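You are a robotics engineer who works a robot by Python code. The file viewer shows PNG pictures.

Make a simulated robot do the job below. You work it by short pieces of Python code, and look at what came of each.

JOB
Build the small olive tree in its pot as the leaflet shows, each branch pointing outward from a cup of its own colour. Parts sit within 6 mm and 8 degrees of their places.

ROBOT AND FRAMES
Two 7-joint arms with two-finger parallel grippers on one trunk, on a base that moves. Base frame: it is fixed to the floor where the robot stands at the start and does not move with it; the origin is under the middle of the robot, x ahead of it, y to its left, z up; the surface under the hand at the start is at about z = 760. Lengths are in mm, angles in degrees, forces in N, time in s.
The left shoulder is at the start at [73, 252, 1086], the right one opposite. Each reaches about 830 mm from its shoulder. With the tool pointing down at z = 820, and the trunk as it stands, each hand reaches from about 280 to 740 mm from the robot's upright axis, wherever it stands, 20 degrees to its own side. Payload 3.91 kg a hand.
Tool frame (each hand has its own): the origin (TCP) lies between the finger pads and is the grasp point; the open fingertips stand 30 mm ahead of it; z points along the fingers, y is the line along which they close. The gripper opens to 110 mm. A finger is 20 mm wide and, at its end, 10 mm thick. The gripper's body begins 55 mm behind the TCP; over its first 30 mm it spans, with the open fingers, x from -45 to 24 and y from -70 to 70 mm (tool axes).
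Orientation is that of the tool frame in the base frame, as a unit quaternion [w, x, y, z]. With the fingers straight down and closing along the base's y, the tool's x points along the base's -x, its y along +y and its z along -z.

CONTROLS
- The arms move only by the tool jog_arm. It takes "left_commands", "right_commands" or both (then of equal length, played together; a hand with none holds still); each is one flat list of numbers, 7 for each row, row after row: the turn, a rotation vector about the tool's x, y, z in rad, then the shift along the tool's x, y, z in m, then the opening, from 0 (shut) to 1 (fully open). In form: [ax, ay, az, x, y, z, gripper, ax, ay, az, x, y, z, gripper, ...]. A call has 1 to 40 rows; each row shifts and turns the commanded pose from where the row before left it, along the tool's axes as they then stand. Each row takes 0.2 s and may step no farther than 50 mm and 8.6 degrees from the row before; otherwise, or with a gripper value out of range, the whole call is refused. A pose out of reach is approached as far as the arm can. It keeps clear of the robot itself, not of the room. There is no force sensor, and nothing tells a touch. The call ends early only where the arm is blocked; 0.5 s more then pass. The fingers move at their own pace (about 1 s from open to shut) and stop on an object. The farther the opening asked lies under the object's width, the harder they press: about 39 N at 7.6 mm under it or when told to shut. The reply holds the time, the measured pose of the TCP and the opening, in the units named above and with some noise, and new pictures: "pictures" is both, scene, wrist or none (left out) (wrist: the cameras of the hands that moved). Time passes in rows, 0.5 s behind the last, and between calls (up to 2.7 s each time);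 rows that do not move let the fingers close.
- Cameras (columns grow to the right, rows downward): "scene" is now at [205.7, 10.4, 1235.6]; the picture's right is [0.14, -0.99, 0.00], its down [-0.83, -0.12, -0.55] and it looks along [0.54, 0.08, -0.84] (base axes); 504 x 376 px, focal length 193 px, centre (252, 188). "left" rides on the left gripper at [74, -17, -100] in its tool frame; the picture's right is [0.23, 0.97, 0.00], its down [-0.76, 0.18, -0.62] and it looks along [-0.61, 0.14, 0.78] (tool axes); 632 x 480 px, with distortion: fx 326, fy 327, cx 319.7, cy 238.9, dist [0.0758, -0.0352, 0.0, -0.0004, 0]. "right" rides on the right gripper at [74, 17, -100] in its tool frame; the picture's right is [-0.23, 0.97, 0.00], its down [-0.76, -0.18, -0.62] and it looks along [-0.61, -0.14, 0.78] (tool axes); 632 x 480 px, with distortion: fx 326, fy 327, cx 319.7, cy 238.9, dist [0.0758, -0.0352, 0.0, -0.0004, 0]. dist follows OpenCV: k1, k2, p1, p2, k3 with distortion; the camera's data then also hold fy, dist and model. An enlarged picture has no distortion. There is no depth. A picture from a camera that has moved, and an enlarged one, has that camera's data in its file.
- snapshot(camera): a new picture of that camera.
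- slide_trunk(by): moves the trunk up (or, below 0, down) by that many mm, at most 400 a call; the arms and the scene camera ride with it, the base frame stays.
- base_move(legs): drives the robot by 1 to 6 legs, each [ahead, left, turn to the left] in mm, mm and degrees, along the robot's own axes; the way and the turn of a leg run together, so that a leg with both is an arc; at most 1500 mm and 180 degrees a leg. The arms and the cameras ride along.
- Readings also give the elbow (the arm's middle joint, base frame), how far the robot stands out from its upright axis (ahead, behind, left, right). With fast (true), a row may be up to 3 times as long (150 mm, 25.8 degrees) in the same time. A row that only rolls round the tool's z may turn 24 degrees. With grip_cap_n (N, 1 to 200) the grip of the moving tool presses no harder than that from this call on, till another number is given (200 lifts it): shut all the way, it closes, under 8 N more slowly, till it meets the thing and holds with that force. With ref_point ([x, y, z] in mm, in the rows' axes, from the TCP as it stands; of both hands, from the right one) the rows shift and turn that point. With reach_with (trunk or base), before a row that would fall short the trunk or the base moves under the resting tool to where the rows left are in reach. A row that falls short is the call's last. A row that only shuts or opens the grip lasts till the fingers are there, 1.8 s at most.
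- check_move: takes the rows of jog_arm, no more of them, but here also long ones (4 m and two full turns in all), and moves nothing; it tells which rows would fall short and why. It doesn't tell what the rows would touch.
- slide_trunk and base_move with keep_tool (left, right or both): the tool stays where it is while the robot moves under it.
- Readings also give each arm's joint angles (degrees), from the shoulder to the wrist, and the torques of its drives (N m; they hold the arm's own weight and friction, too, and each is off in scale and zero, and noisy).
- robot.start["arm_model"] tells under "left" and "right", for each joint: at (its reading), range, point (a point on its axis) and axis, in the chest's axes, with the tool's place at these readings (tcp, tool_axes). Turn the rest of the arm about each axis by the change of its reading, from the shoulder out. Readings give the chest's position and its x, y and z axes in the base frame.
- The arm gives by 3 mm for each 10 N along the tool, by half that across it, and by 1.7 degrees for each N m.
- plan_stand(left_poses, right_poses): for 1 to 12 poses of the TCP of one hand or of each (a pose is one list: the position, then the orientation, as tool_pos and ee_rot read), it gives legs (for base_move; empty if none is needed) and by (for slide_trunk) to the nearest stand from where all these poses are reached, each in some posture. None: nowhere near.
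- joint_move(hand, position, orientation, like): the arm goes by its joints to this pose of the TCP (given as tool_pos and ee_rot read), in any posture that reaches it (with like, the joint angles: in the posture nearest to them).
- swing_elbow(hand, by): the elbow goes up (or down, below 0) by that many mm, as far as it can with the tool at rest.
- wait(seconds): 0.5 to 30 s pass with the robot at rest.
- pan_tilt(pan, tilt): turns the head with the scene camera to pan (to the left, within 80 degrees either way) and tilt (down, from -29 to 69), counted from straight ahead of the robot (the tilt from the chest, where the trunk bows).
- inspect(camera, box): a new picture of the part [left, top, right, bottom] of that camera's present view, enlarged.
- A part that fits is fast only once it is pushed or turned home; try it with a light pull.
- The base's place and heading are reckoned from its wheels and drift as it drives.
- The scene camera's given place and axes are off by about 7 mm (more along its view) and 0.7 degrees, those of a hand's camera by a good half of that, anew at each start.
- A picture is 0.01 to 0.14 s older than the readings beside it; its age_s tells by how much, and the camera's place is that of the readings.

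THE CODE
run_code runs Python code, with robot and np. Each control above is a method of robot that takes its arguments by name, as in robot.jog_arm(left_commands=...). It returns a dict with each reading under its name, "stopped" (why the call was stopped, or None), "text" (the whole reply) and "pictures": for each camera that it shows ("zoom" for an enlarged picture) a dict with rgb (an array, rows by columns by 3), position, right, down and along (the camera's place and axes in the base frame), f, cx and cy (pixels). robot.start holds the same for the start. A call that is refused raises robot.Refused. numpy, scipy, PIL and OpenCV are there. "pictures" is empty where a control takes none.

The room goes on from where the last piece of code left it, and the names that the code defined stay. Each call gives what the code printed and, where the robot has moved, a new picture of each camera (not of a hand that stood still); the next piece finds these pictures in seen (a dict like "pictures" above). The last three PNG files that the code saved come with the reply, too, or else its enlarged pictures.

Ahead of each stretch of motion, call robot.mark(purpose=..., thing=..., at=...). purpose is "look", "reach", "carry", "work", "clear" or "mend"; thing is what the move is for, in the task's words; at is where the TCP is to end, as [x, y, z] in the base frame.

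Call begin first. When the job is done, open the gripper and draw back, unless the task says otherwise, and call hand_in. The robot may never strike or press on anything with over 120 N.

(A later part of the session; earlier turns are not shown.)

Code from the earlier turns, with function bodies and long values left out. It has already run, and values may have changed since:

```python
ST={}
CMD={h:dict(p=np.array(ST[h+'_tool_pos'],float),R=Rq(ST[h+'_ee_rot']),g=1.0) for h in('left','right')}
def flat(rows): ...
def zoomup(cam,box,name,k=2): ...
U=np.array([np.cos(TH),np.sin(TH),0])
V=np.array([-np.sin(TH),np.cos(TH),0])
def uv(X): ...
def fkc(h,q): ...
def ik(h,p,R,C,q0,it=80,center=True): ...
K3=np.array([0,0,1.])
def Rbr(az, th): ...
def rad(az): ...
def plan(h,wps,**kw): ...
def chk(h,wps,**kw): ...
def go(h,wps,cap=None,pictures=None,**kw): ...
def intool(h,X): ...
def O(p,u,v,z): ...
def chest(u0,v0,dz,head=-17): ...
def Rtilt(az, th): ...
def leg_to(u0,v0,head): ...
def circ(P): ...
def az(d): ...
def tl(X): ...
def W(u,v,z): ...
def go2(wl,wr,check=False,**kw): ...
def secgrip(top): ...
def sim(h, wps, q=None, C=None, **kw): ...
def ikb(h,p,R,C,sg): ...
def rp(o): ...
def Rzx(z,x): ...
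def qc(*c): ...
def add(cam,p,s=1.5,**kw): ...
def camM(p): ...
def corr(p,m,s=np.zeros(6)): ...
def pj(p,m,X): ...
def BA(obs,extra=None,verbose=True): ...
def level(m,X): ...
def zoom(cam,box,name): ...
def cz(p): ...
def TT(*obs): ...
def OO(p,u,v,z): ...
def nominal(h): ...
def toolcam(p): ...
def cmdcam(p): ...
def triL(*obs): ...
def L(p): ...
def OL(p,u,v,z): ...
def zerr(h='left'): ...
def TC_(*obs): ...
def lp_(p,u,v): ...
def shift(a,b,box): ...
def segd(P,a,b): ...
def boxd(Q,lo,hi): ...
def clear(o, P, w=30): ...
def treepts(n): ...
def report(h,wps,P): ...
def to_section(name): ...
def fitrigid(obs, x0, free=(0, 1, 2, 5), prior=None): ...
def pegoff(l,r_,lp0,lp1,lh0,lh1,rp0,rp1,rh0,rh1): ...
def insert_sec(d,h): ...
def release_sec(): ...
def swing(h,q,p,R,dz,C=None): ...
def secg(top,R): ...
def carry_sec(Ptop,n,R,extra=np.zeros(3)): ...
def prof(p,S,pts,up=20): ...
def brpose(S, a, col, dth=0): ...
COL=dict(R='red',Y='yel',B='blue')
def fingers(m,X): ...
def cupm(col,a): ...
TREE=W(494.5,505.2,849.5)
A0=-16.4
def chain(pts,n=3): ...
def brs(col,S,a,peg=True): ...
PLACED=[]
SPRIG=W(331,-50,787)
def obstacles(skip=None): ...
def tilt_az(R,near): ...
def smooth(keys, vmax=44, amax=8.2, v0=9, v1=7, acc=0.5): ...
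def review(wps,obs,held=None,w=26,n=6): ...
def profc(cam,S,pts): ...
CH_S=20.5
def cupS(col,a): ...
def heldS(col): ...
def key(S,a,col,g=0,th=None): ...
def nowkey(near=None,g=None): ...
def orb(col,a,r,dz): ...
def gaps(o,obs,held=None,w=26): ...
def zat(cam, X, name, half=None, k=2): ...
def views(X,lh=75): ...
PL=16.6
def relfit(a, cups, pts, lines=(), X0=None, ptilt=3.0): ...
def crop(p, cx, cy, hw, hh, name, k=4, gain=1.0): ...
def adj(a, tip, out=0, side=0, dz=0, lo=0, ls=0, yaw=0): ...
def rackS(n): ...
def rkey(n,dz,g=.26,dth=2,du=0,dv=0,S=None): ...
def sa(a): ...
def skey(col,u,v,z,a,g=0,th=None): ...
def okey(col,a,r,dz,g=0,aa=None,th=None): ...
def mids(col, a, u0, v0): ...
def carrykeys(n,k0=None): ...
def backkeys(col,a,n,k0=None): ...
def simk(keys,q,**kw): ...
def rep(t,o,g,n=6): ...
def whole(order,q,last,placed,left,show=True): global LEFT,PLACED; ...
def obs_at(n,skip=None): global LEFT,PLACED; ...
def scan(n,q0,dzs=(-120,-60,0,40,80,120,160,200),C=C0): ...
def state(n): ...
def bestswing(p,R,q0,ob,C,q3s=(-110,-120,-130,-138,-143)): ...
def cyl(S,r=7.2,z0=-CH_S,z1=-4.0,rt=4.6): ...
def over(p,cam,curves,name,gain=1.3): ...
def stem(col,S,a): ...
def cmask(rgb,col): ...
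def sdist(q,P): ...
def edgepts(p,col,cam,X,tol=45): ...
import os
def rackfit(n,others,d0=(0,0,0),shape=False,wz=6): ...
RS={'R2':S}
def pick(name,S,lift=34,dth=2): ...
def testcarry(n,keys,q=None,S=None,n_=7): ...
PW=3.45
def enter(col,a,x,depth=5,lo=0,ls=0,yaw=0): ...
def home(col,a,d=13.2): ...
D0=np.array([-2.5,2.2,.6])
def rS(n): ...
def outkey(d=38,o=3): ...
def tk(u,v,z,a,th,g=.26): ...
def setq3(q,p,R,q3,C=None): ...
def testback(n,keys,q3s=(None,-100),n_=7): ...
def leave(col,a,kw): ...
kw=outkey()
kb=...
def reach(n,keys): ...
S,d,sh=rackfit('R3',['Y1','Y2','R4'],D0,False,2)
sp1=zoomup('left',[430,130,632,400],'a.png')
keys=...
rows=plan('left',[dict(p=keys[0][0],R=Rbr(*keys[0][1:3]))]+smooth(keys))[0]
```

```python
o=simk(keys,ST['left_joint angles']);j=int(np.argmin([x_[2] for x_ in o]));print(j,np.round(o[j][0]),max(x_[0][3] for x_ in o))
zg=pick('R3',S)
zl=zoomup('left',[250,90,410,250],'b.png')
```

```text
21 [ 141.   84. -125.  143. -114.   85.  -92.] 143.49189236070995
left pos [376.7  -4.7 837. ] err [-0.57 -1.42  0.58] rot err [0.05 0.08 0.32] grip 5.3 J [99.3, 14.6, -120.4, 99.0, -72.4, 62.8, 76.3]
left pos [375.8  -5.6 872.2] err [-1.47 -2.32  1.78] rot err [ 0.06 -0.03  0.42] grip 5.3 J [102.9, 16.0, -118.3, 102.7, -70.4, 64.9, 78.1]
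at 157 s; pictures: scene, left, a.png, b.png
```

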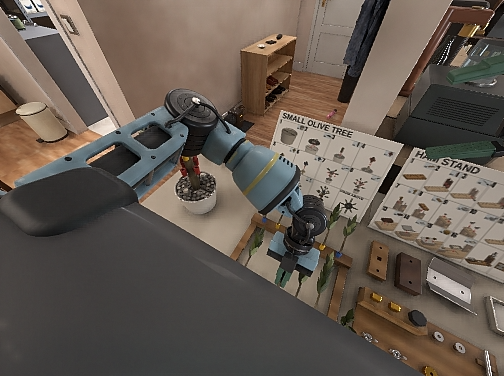

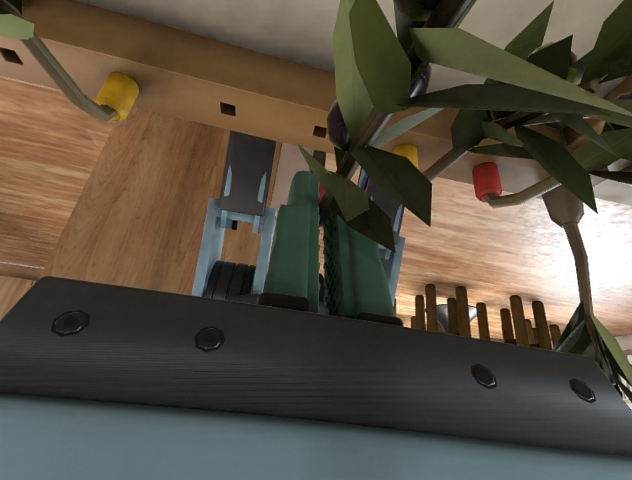

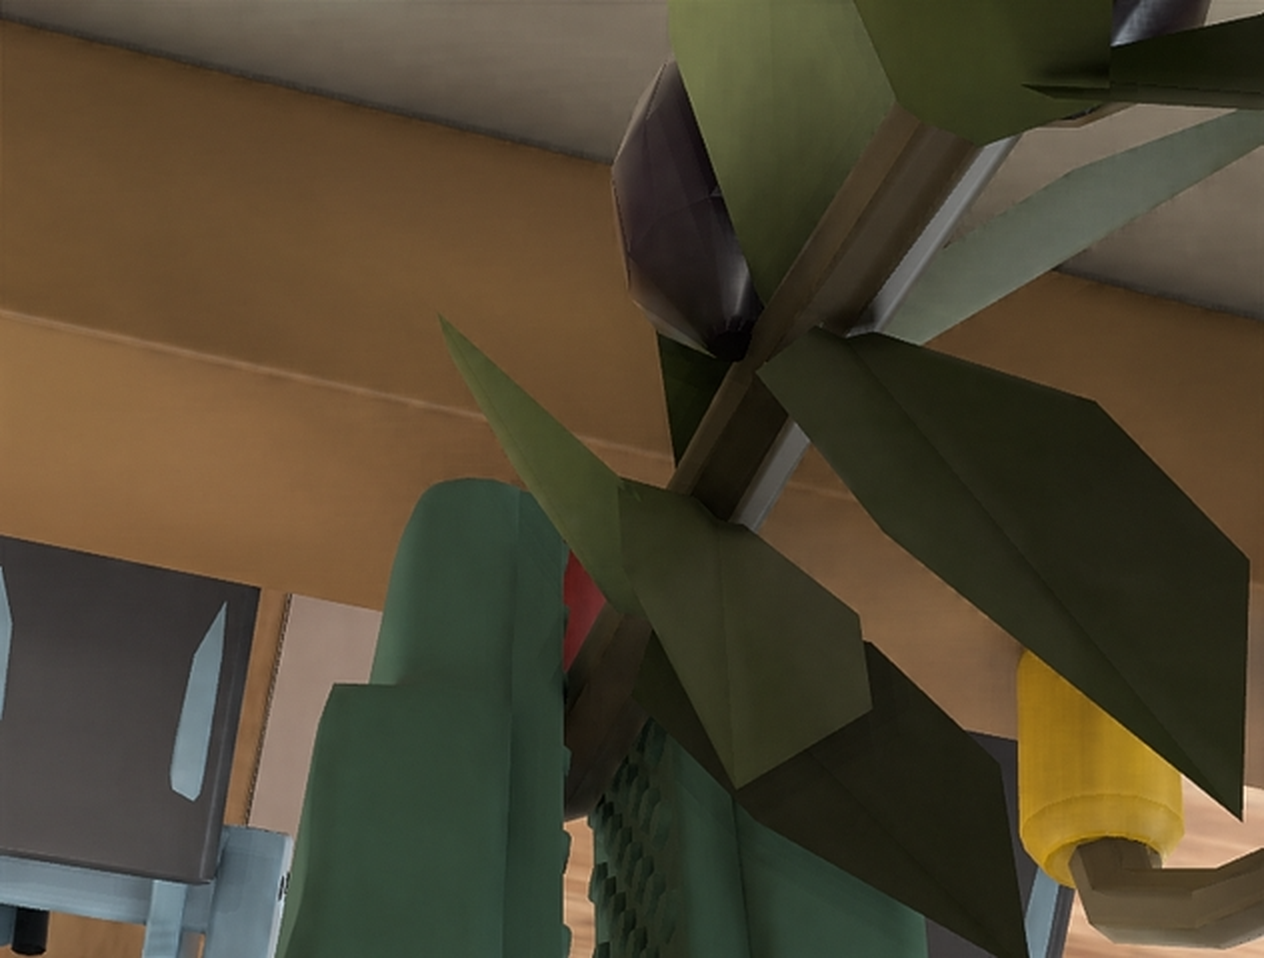

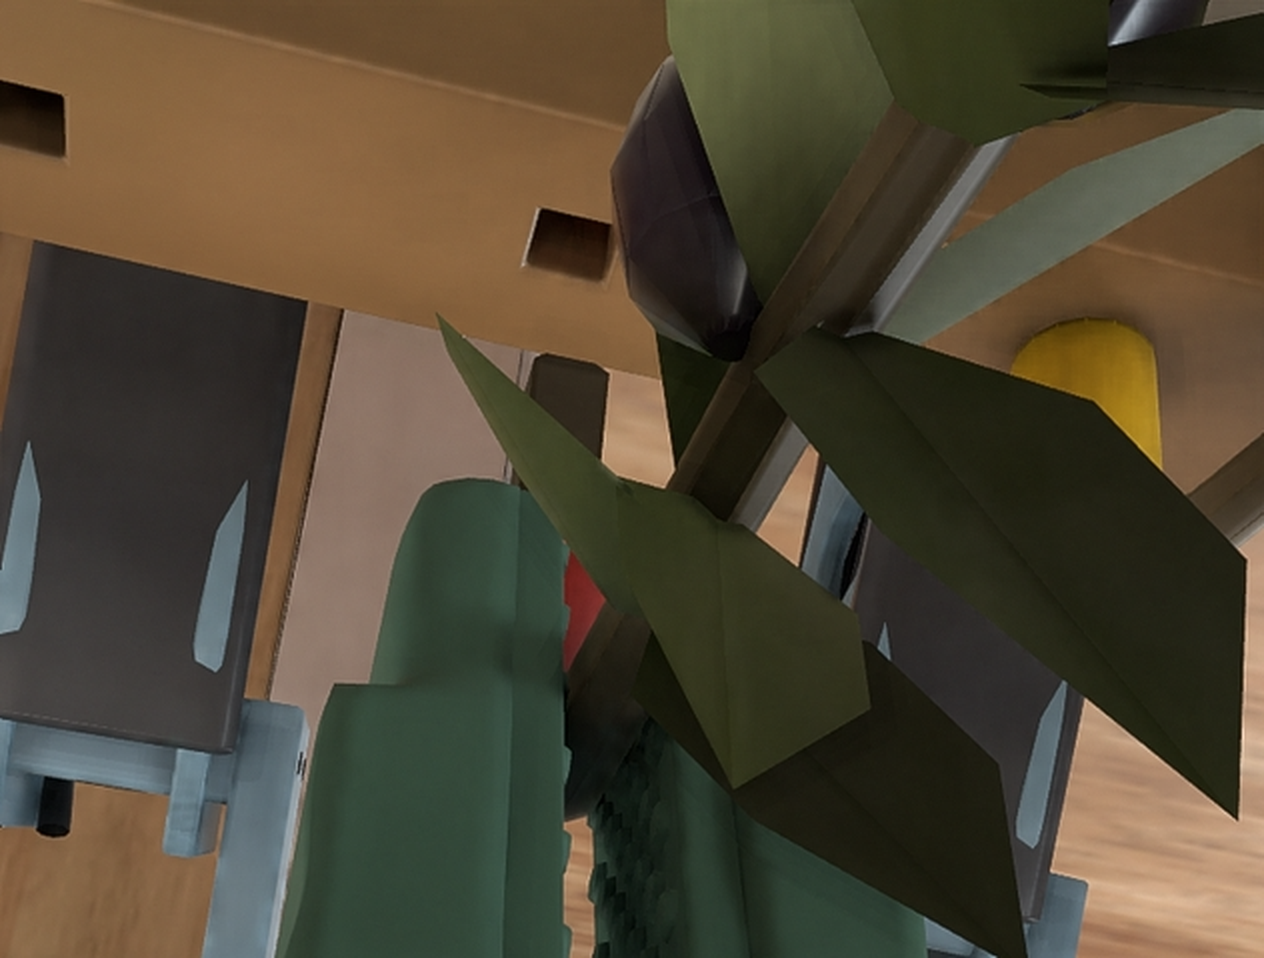

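```python
keys=[nowkey(),rkey('R3',85,0,dth=1,dv=8,du=6,S=S),skey('red',415,235,965,-48),skey('red',478,385,1012,-108),skey('red',452,463,1020,-147),okey('red',180,54,33),okey('red',180,29,32)]
wp=smooth(keys);o=sim('left',wp);g=gaps(o[:-3],obstacles(),heldS('red'),6);rep('c',o,g);print(max(x_[0][3] for x_ in o))
t=robot.check_move(left_commands=flat(plan('left',wp)[0]))['text'];print(t)
if 'every row' in t and min(v[0] for k,v in g.items() if k!='held-rack')>14 and max(x_[0][3] for x_ in o)<142:
    go('left',wp);NOWAZ=A0-180;X=cupS('red',180)-K3*CH_S
    va=(zoomup('left',[250,90,410,250],'a.png'),zat('scene',X+K3*12,'b.png'),zat('right',X+K3*12,'c.png'))
```

```text
c 28 end [ 142  100 -123  131 -107   75 -145] elb [  80  646 1188] mg 3.7 ik 0.0 held-trunk:11@22 held-rack:11@0 fing-trunk:29@22 fing-rack:38@0 body-trunk:46@23 held-placed:50@24
140.34928265918202
every row is in reach
at 157 s; pictures: scene
```

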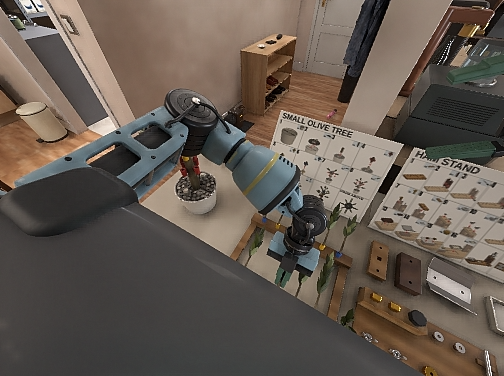

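```python
keys=[nowkey(),rkey('R3',85,0,dth=1,dv=8,du=6,S=S),skey('red',415,235,965,-48),skey('red',476,385,1012,-106),skey('red',446,460,1020,-144),okey('red',180,58,33),okey('red',180,29,32)]
wp=smooth(keys);o=sim('left',wp);g=gaps(o[:-3],obstacles(),heldS('red'),6);rep('c',o,g);print(max(x_[0][3] for x_ in o))
t=robot.check_move(left_commands=flat(plan('left',wp)[0]))['text'];print(t)
if 'every row' in t and min(v[0] for k,v in g.items() if k!='held-rack')>14 and max(x_[0][3] for x_ in o)<142:
    go('left',wp);NOWAZ=A0-180;X=cupS('red',180)-K3*CH_S
    va=(zoomup('left',[250,90,410,250],'a.png'),zat('scene',X+K3*12,'b.png'),zat('right',X+K3*12,'c.png'))
```

```text
c 28 end [ 142  100 -123  131 -107   75 -145] elb [  80  646 1188] mg 2.6 ik 0.0 held-rack:11@0 held-trunk:16@21 fing-trunk:34@22 fing-rack:38@0 body-rack:50@0 body-trunk:51@24
141.4447963171642
every row is in reach
left pos [ 558.9  354.2 1048.6] err [-3.09 -2.89  1.81] rot err [-0.2   0.16 -0.14] grip 5.3 J [136.5, 99.7, -117.0, 131.6, -106.0, 74.7, -144.6]
at 163 s; pictures: scene, left, a.png, b.png, c.png
```

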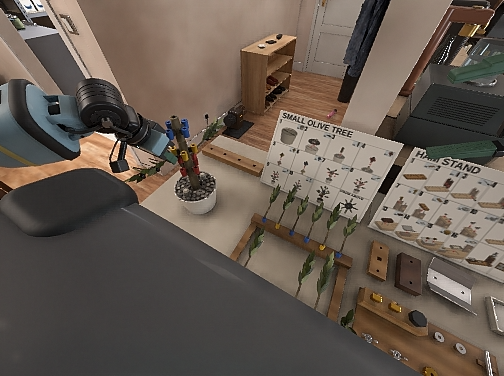

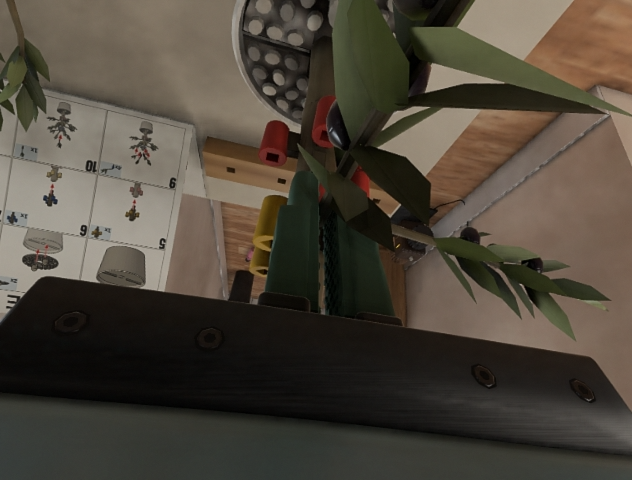

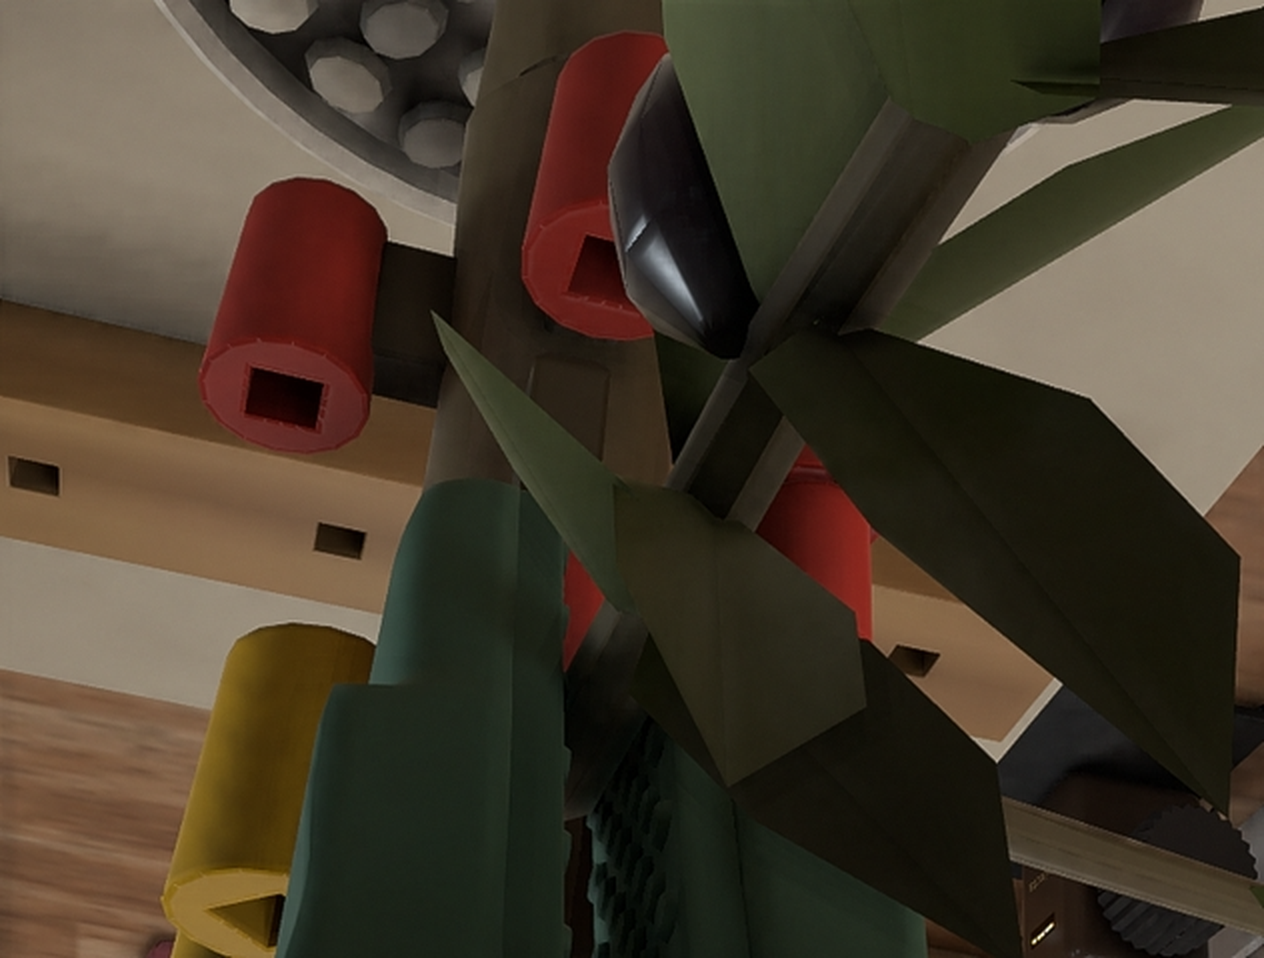

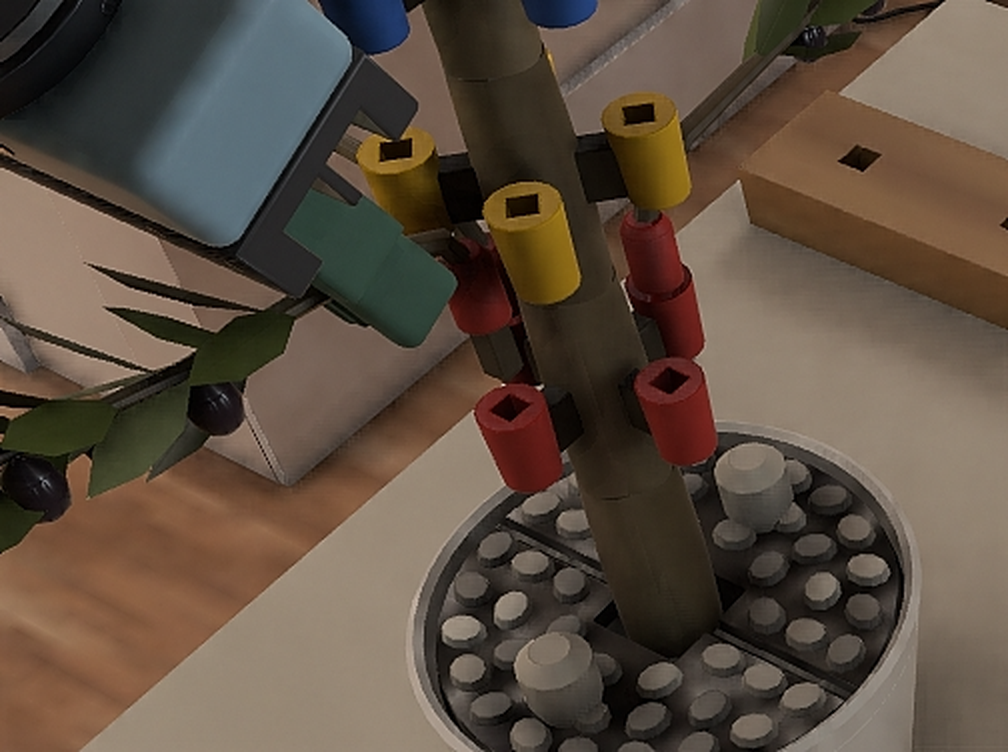

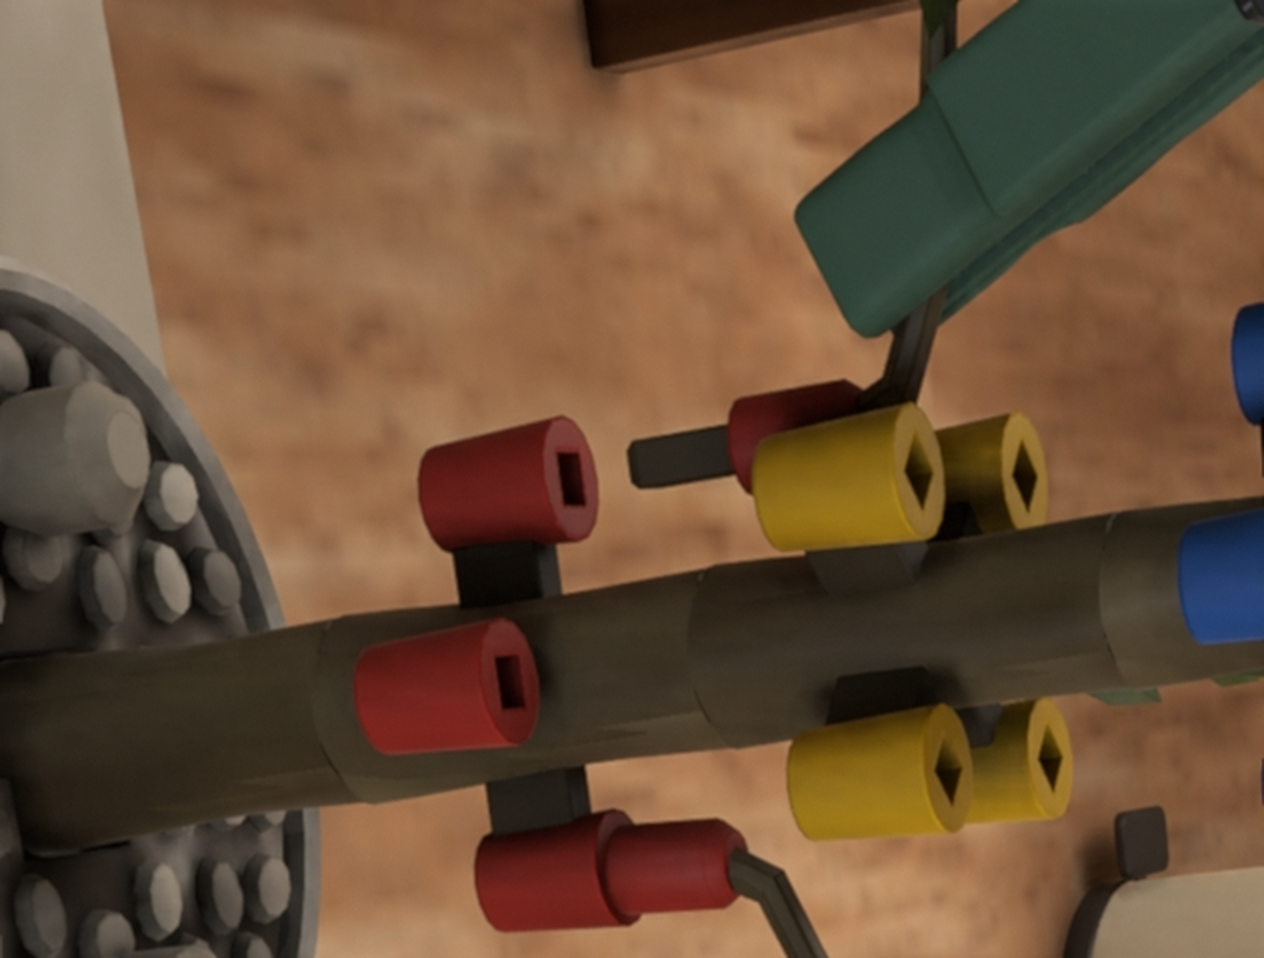

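```python
crop(va[0],590,310,100,100,'a.png',5,2.4);crop(va[1],510,380,60,60,'b.png',8,2.6);crop(va[2],650,460,110,70,'c.png',5,1.8)
```

```text
at 163 s; pictures: a.png, b.png, c.png
```

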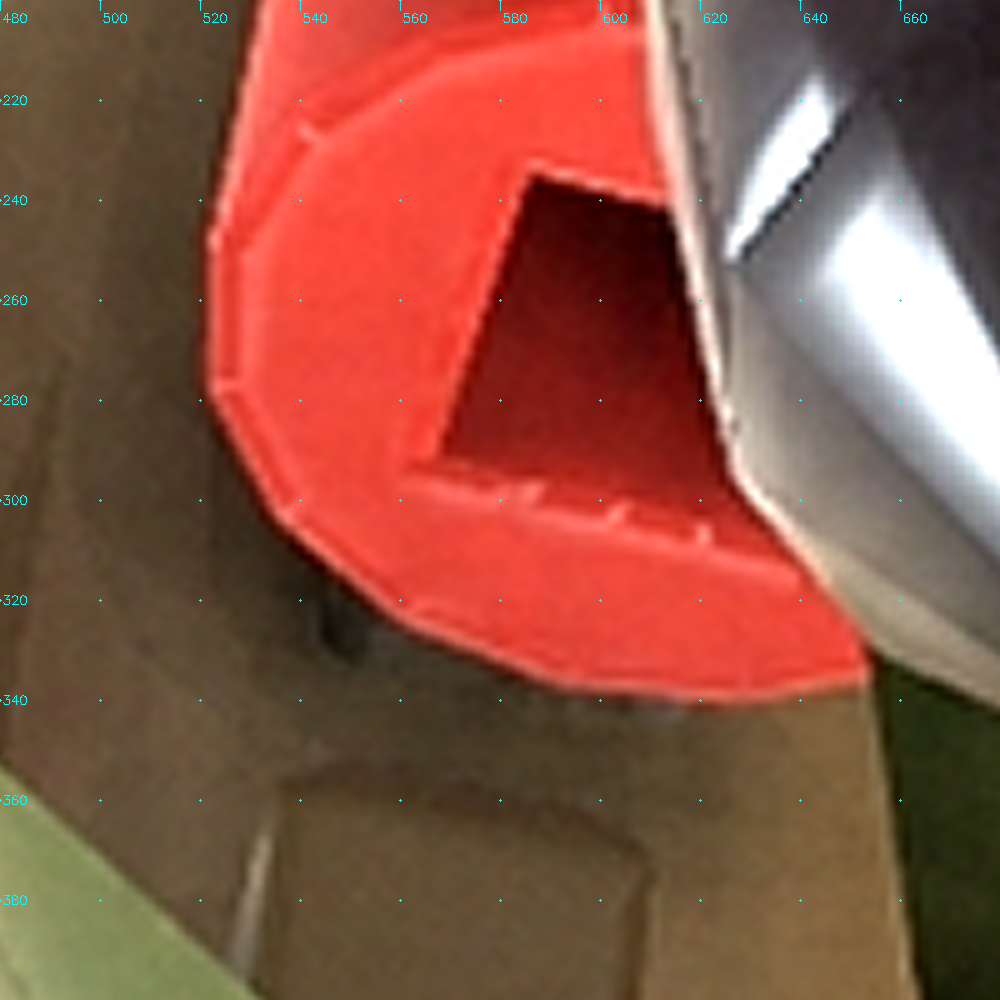

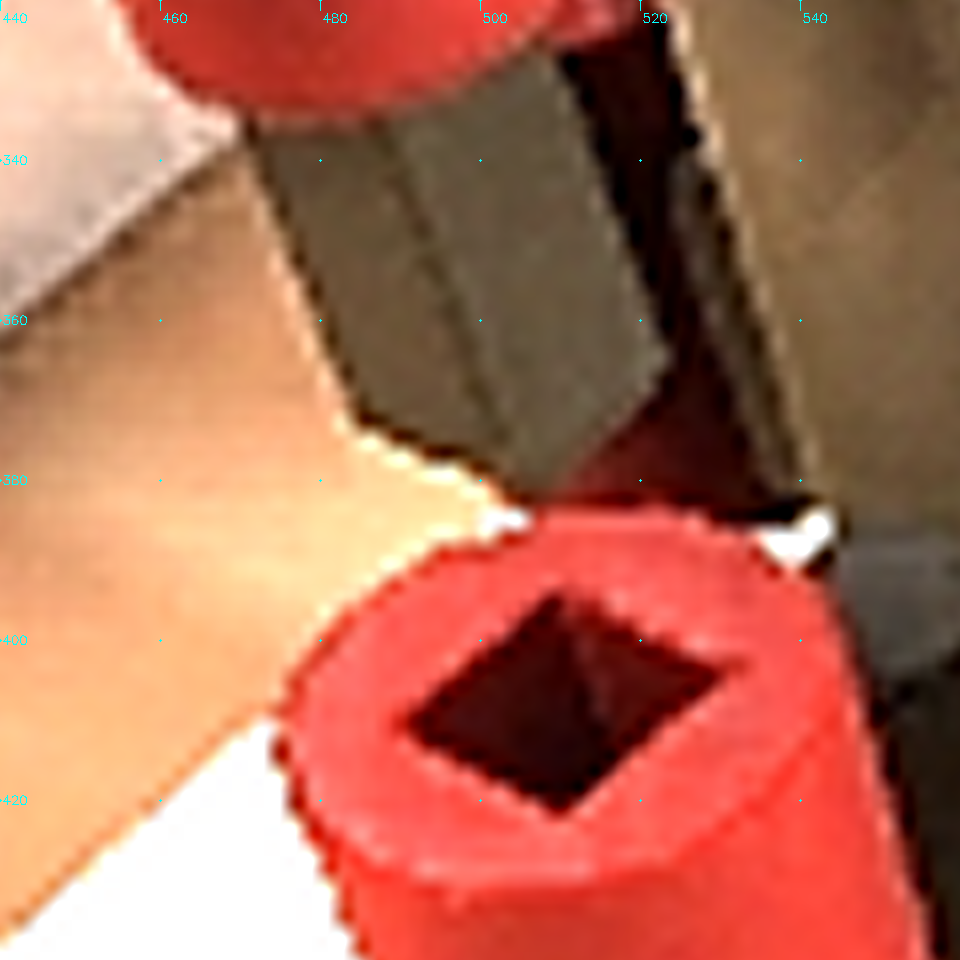

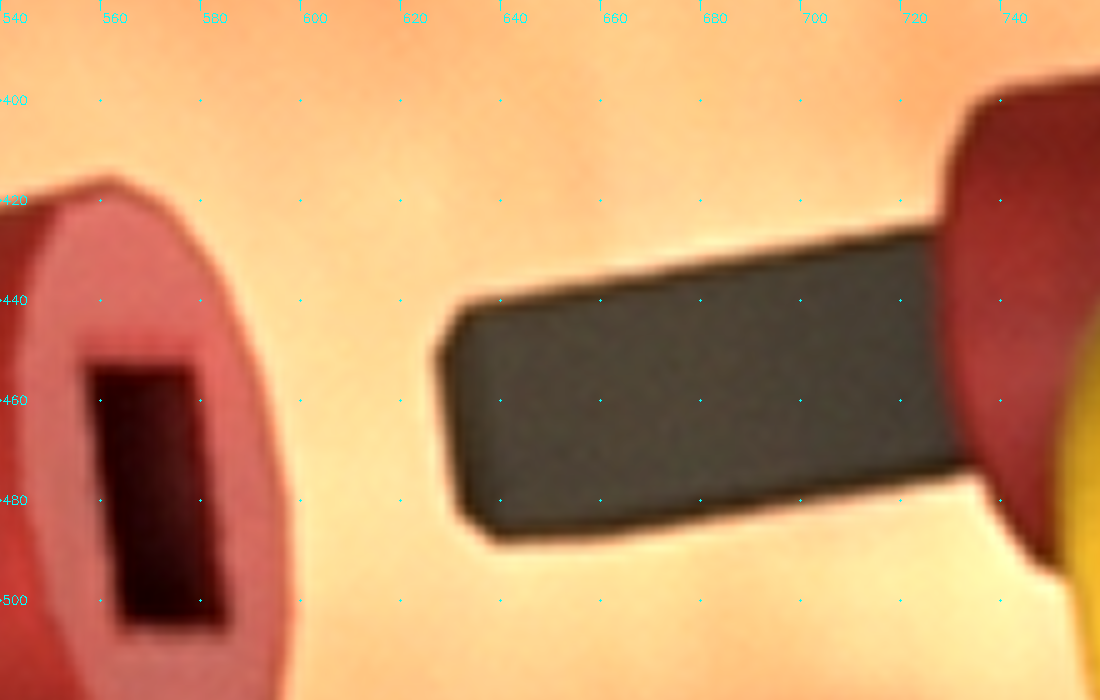

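```python
x,H=relfit(A0+180,[(va[0],615.5,272.2),(va[1],*qc((489.5,410),(510.5,393.5),(531.5,404),(510,422))),(va[2],*qc((557,453),(578.5,453),(585.5,506),(564,506)))],
 [(va[0],(PW,PW,-PL),536,357),(va[0],(PW,-PW,-PL),610,372),(va[1],(PW,-PW,-PL),483.5,372),(va[1],(-PW,PW,-PL),524,365),(va[2],(PW,PW,-PL),633,441),(va[2],(-PW,PW,-PL),639,489)],
 [(va[1],492,340),(va[2],720,450),(va[2],660,462.4)],X0=X)
```

```text
cup [465.92 508.19 965.03] | peg out 0.07 side 3.40 up 15.54 | lean out 1.2 side 0.5 yaw -0.1 sd [0.1  0.14 0.14 0.71 1.55 1.19] res [ 0.1 -0.6  0.3 -0.   0.9  0.1 -0.5 -0.4 -0.4 -0.4  0.8  0.2  0.6  0.3 -0.3]
at 163 s; pictures: none, as the robot has not moved
```

```python
vb=enter('red',180,x,lo=-.7)
```

```text
left pos [ 561.   360.  1028.8] err [-2.81 -0.1   2.14] rot err [ 0.13  0.03 -0.03] grip 5.3 J [134.1, 99.9, -118.6, 130.7, -108.1, 71.8, -145.0]
zerr 2.138627767896878
at 164 s; pictures: scene, left, a.png, b.png, c.png
```

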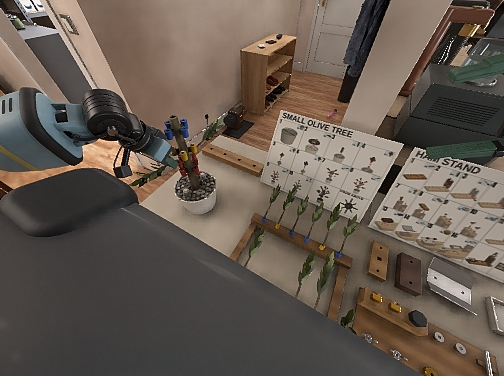

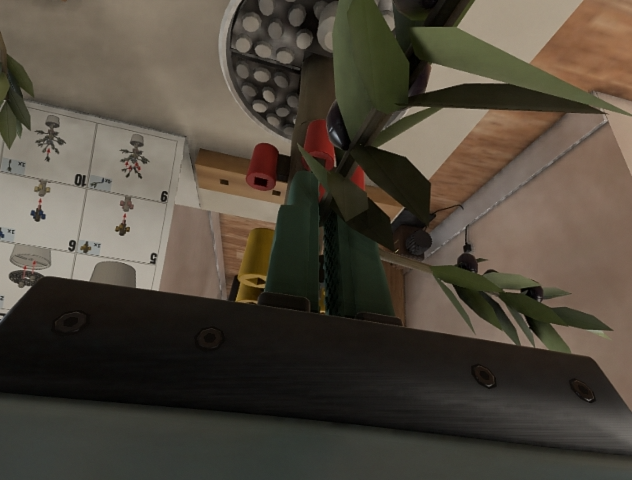

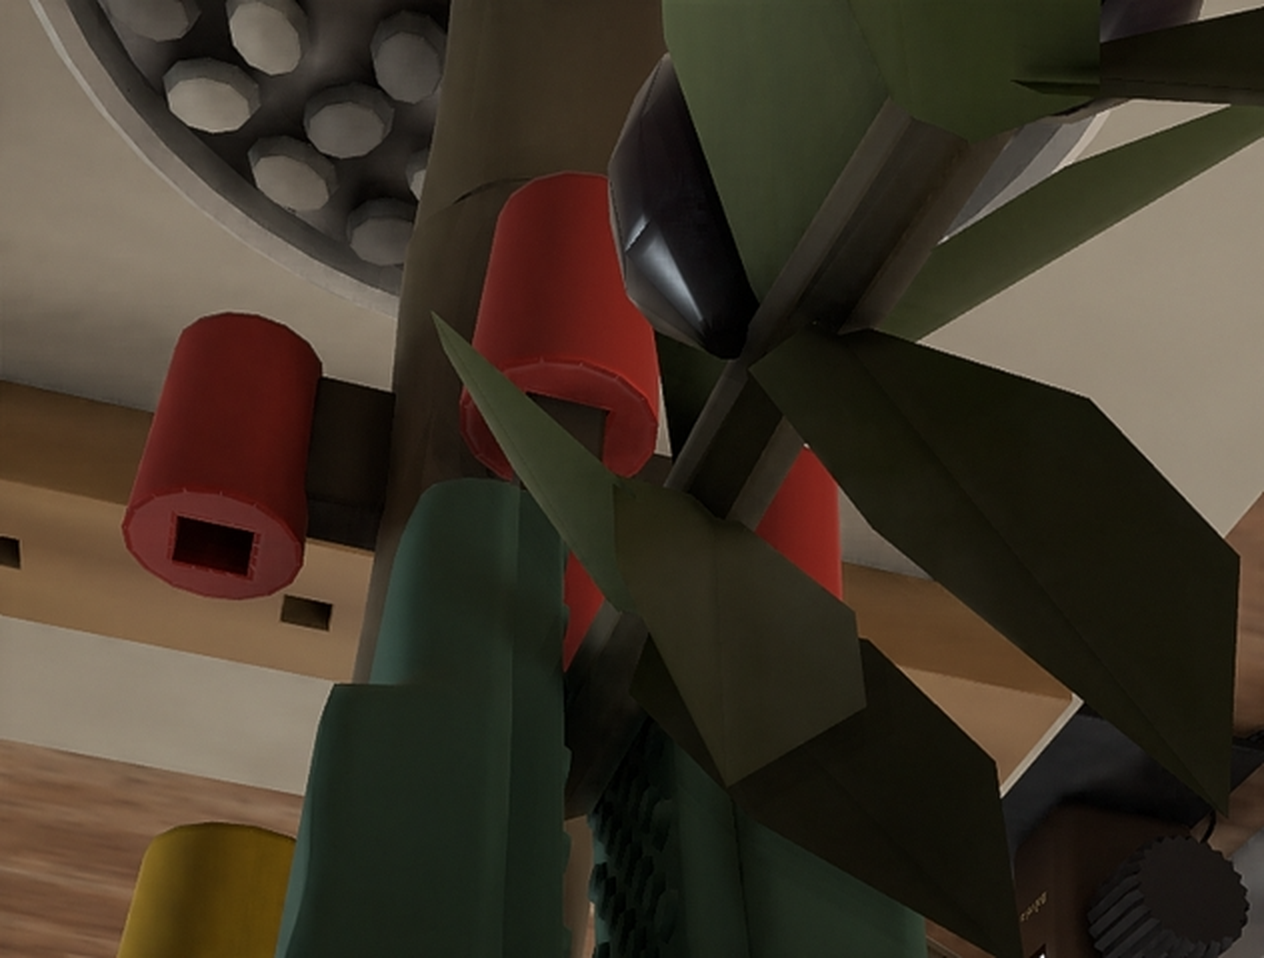

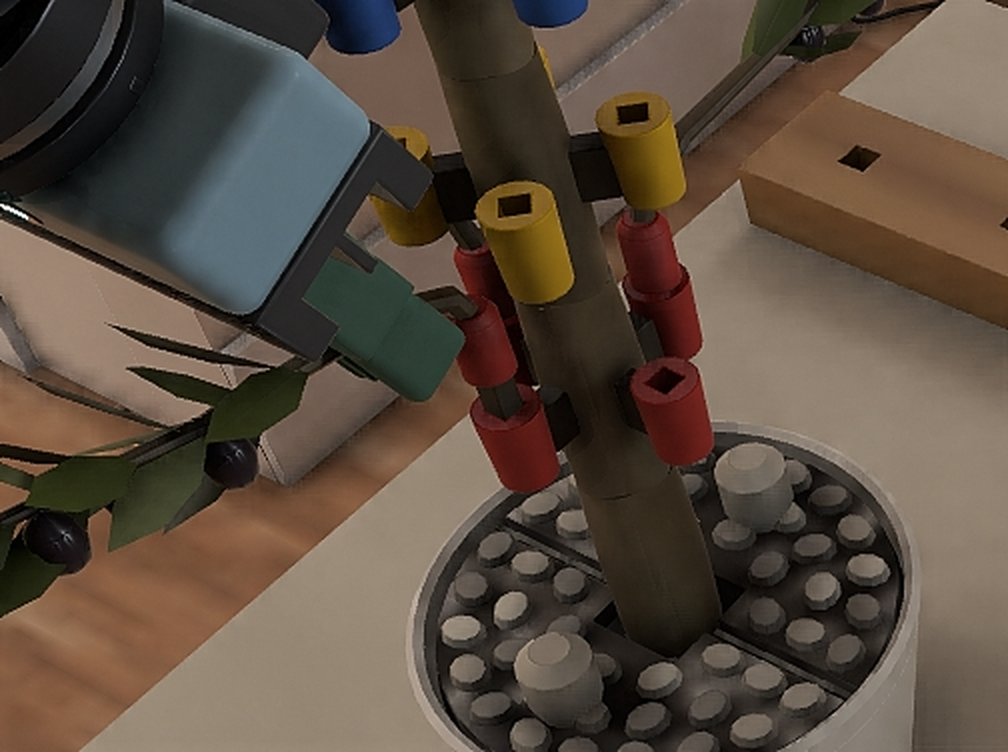

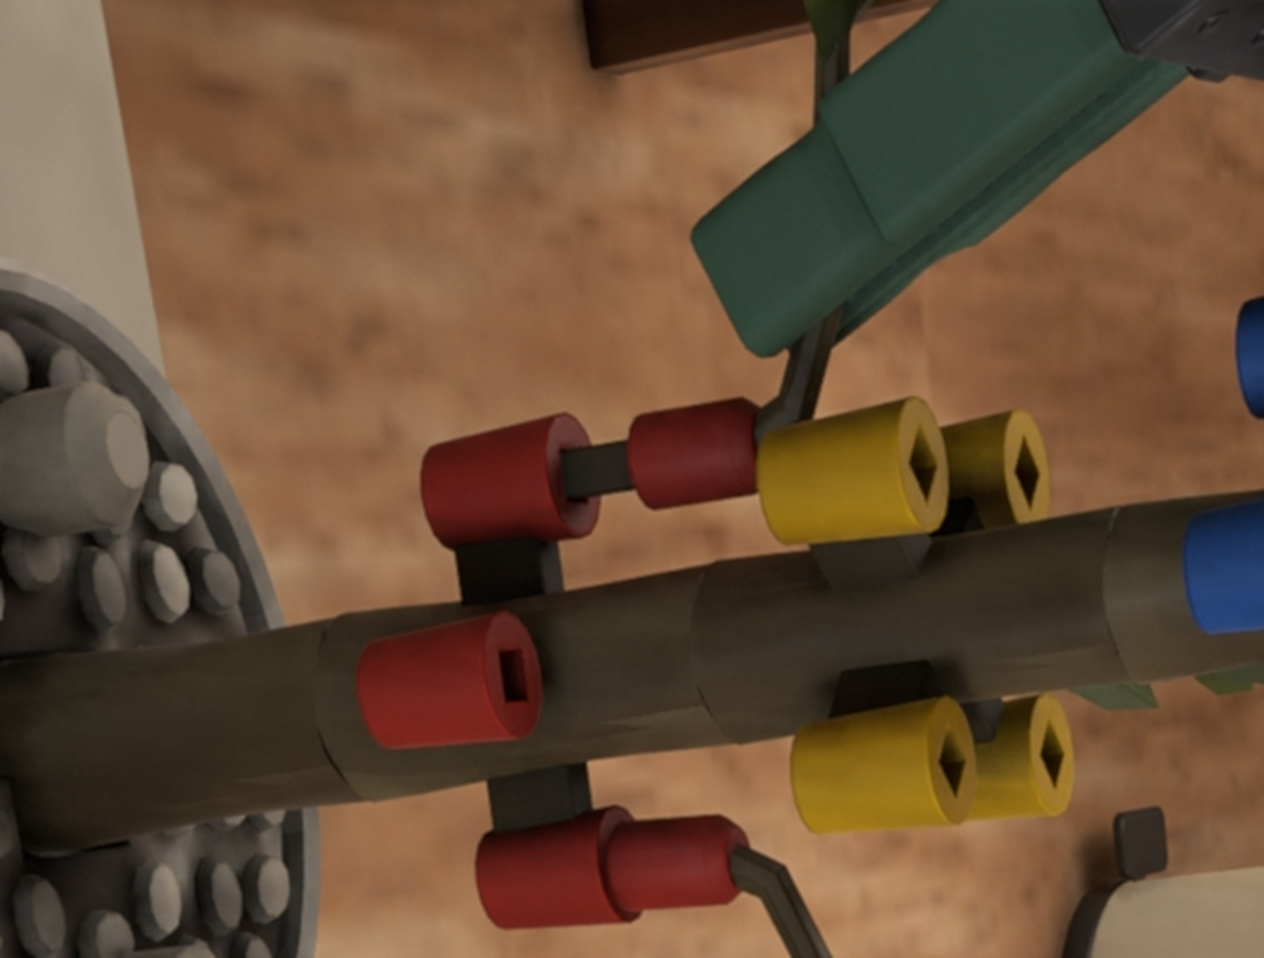

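```python
vc=home('red',180)
```

```text
left pos [ 562.2  359.5 1015.5] err [-1.61 -0.6   2.04] rot err [ 0.13  0.03 -0.03] grip 5.3 J [132.5, 99.7, -119.9, 130.4, -109.9, 69.5, -144.4]
zerr 2.138627767896878 2.038627767896969
at 165 s; pictures: scene, left, a.png, b.png, c.png
```

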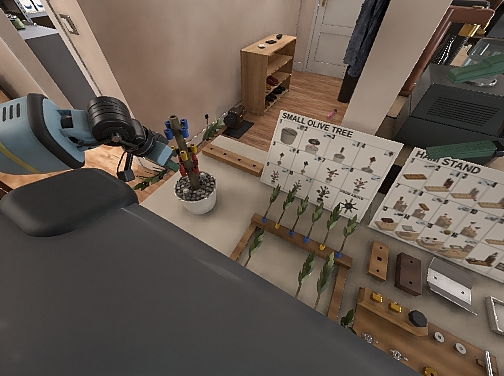

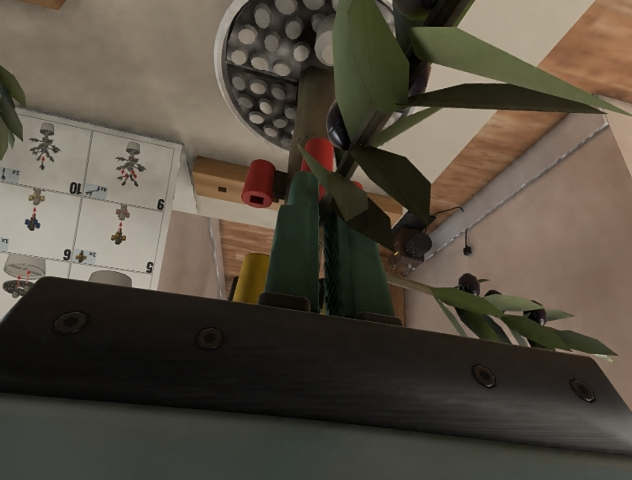

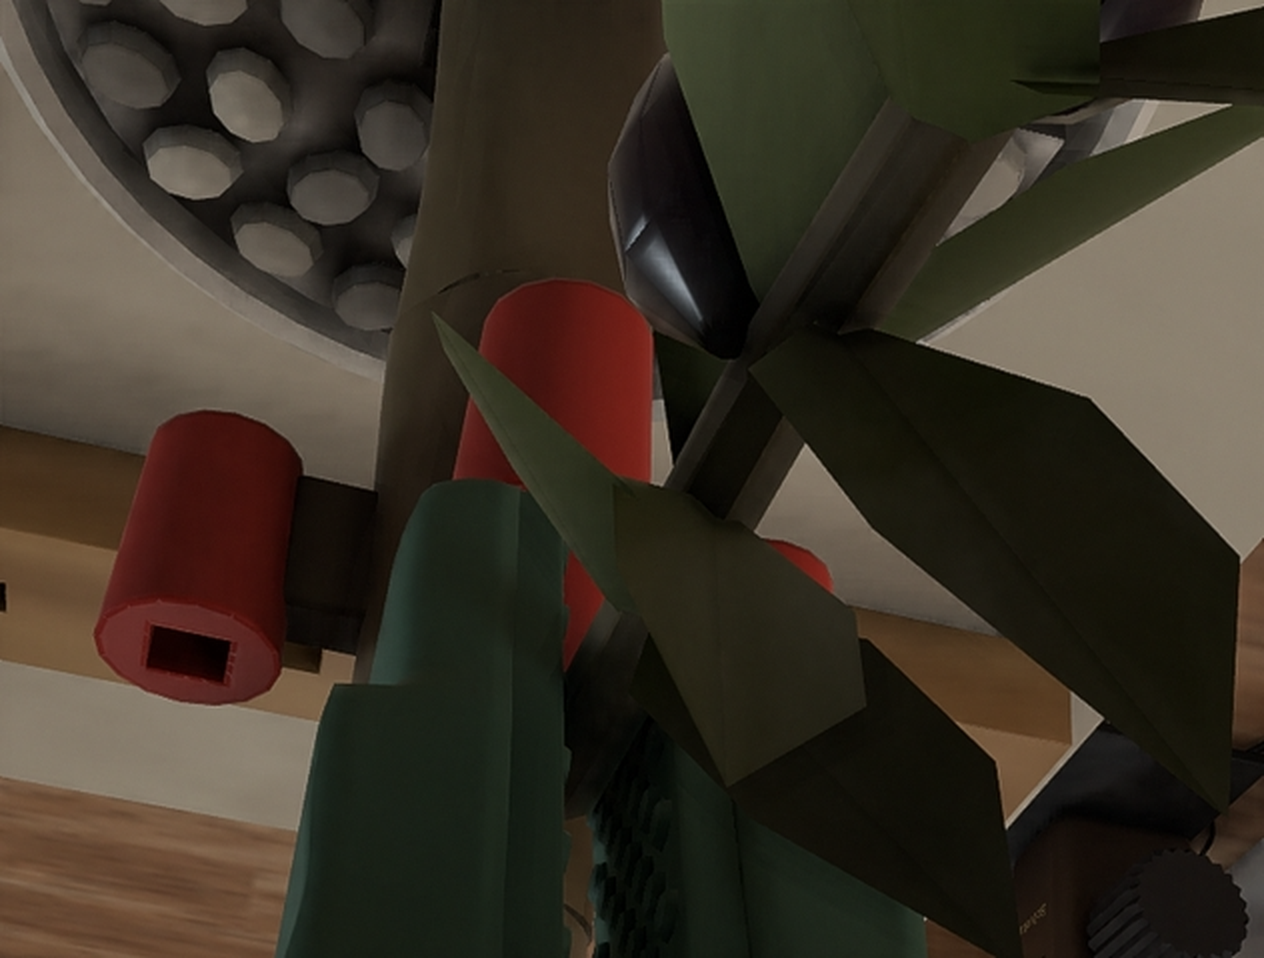

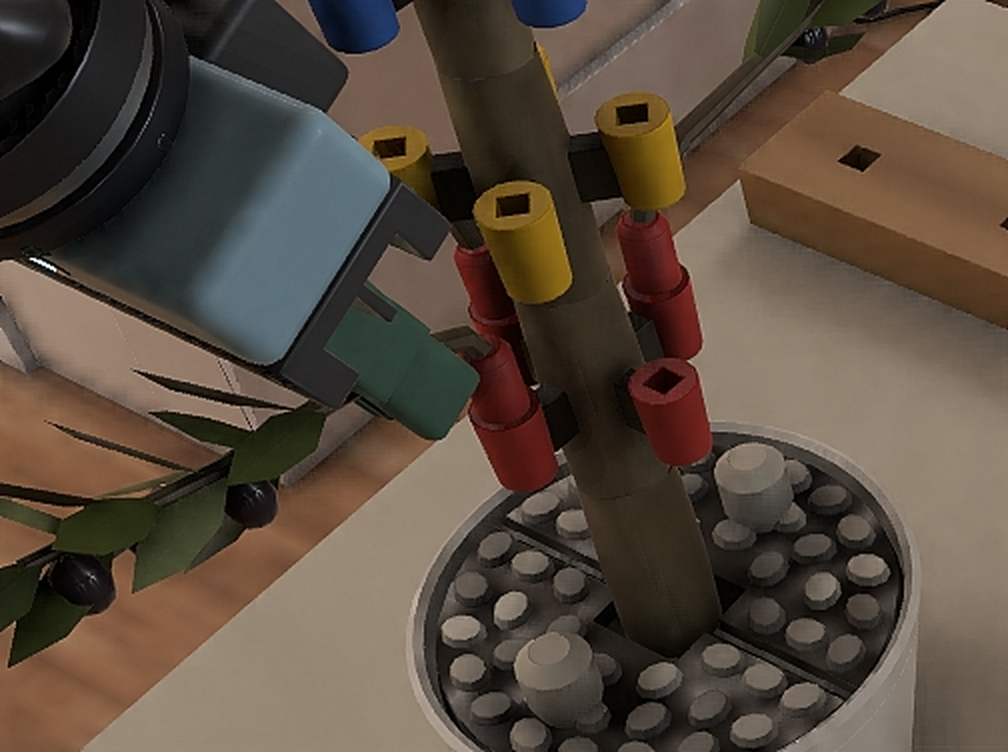

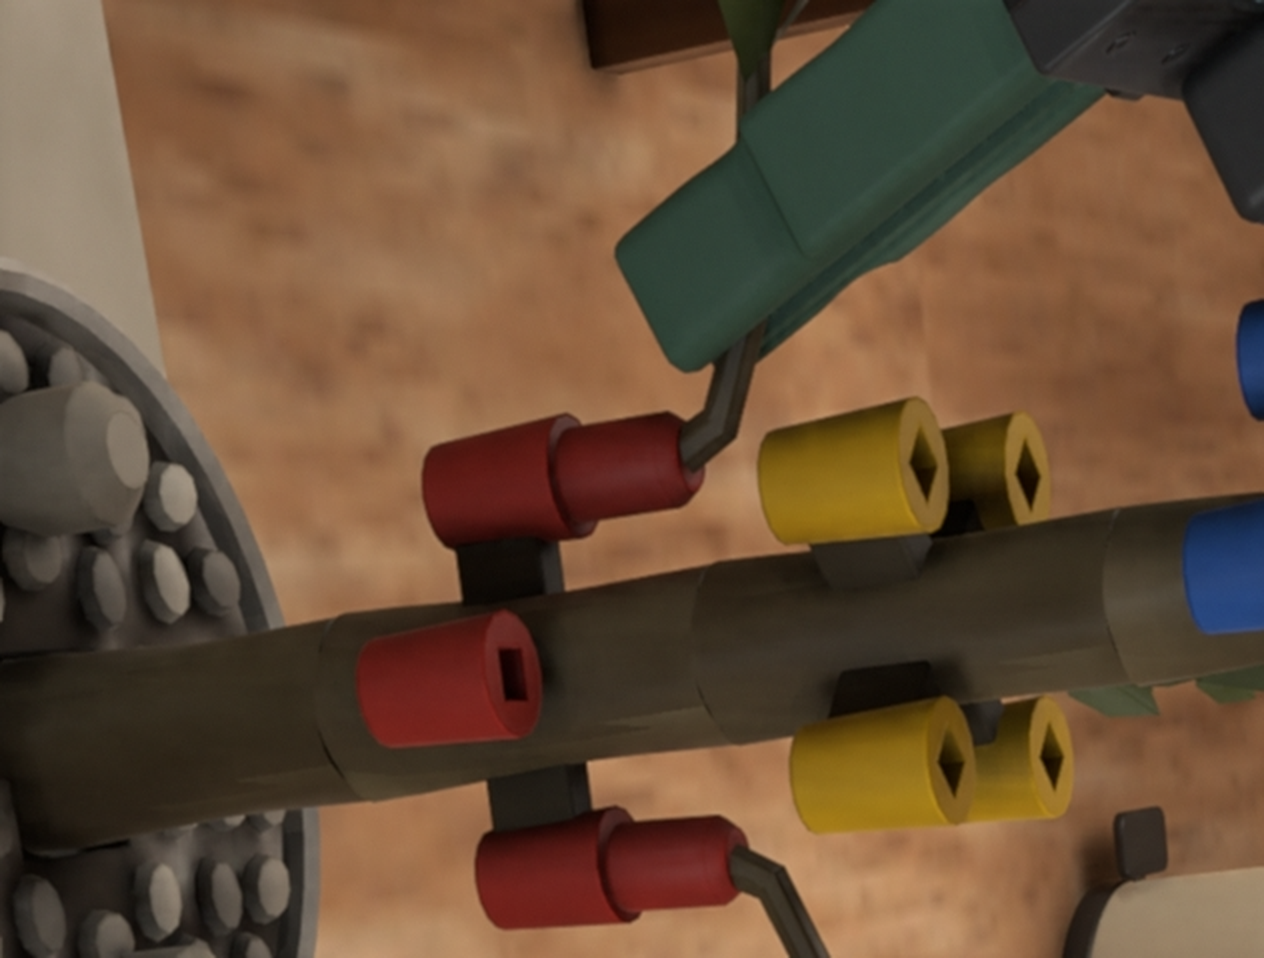

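```python
zs=zat('scene',SPRIG+K3*110,'t.png',50)
ax=[SPRIG+K3*z for z in range(0,170,10)]
ring=lambda z,r_:[SPRIG+K3*z+r_*rad(a) for a in range(0,360,10)]
over(zs,cz(zs),[np.array(ax),np.array(ring(90,26)),np.array(ring(120,28)),np.array(ring(145,22))],'a.png',1.8)
over(sp1,cz(sp1),[np.array(ax),np.array(ring(0,11)),np.array(ring(90,26)),np.array(ring(120,28))],'b.png',1.5);os.remove('t.png')
```

```text
at 165 s; pictures: a.png, b.png
```

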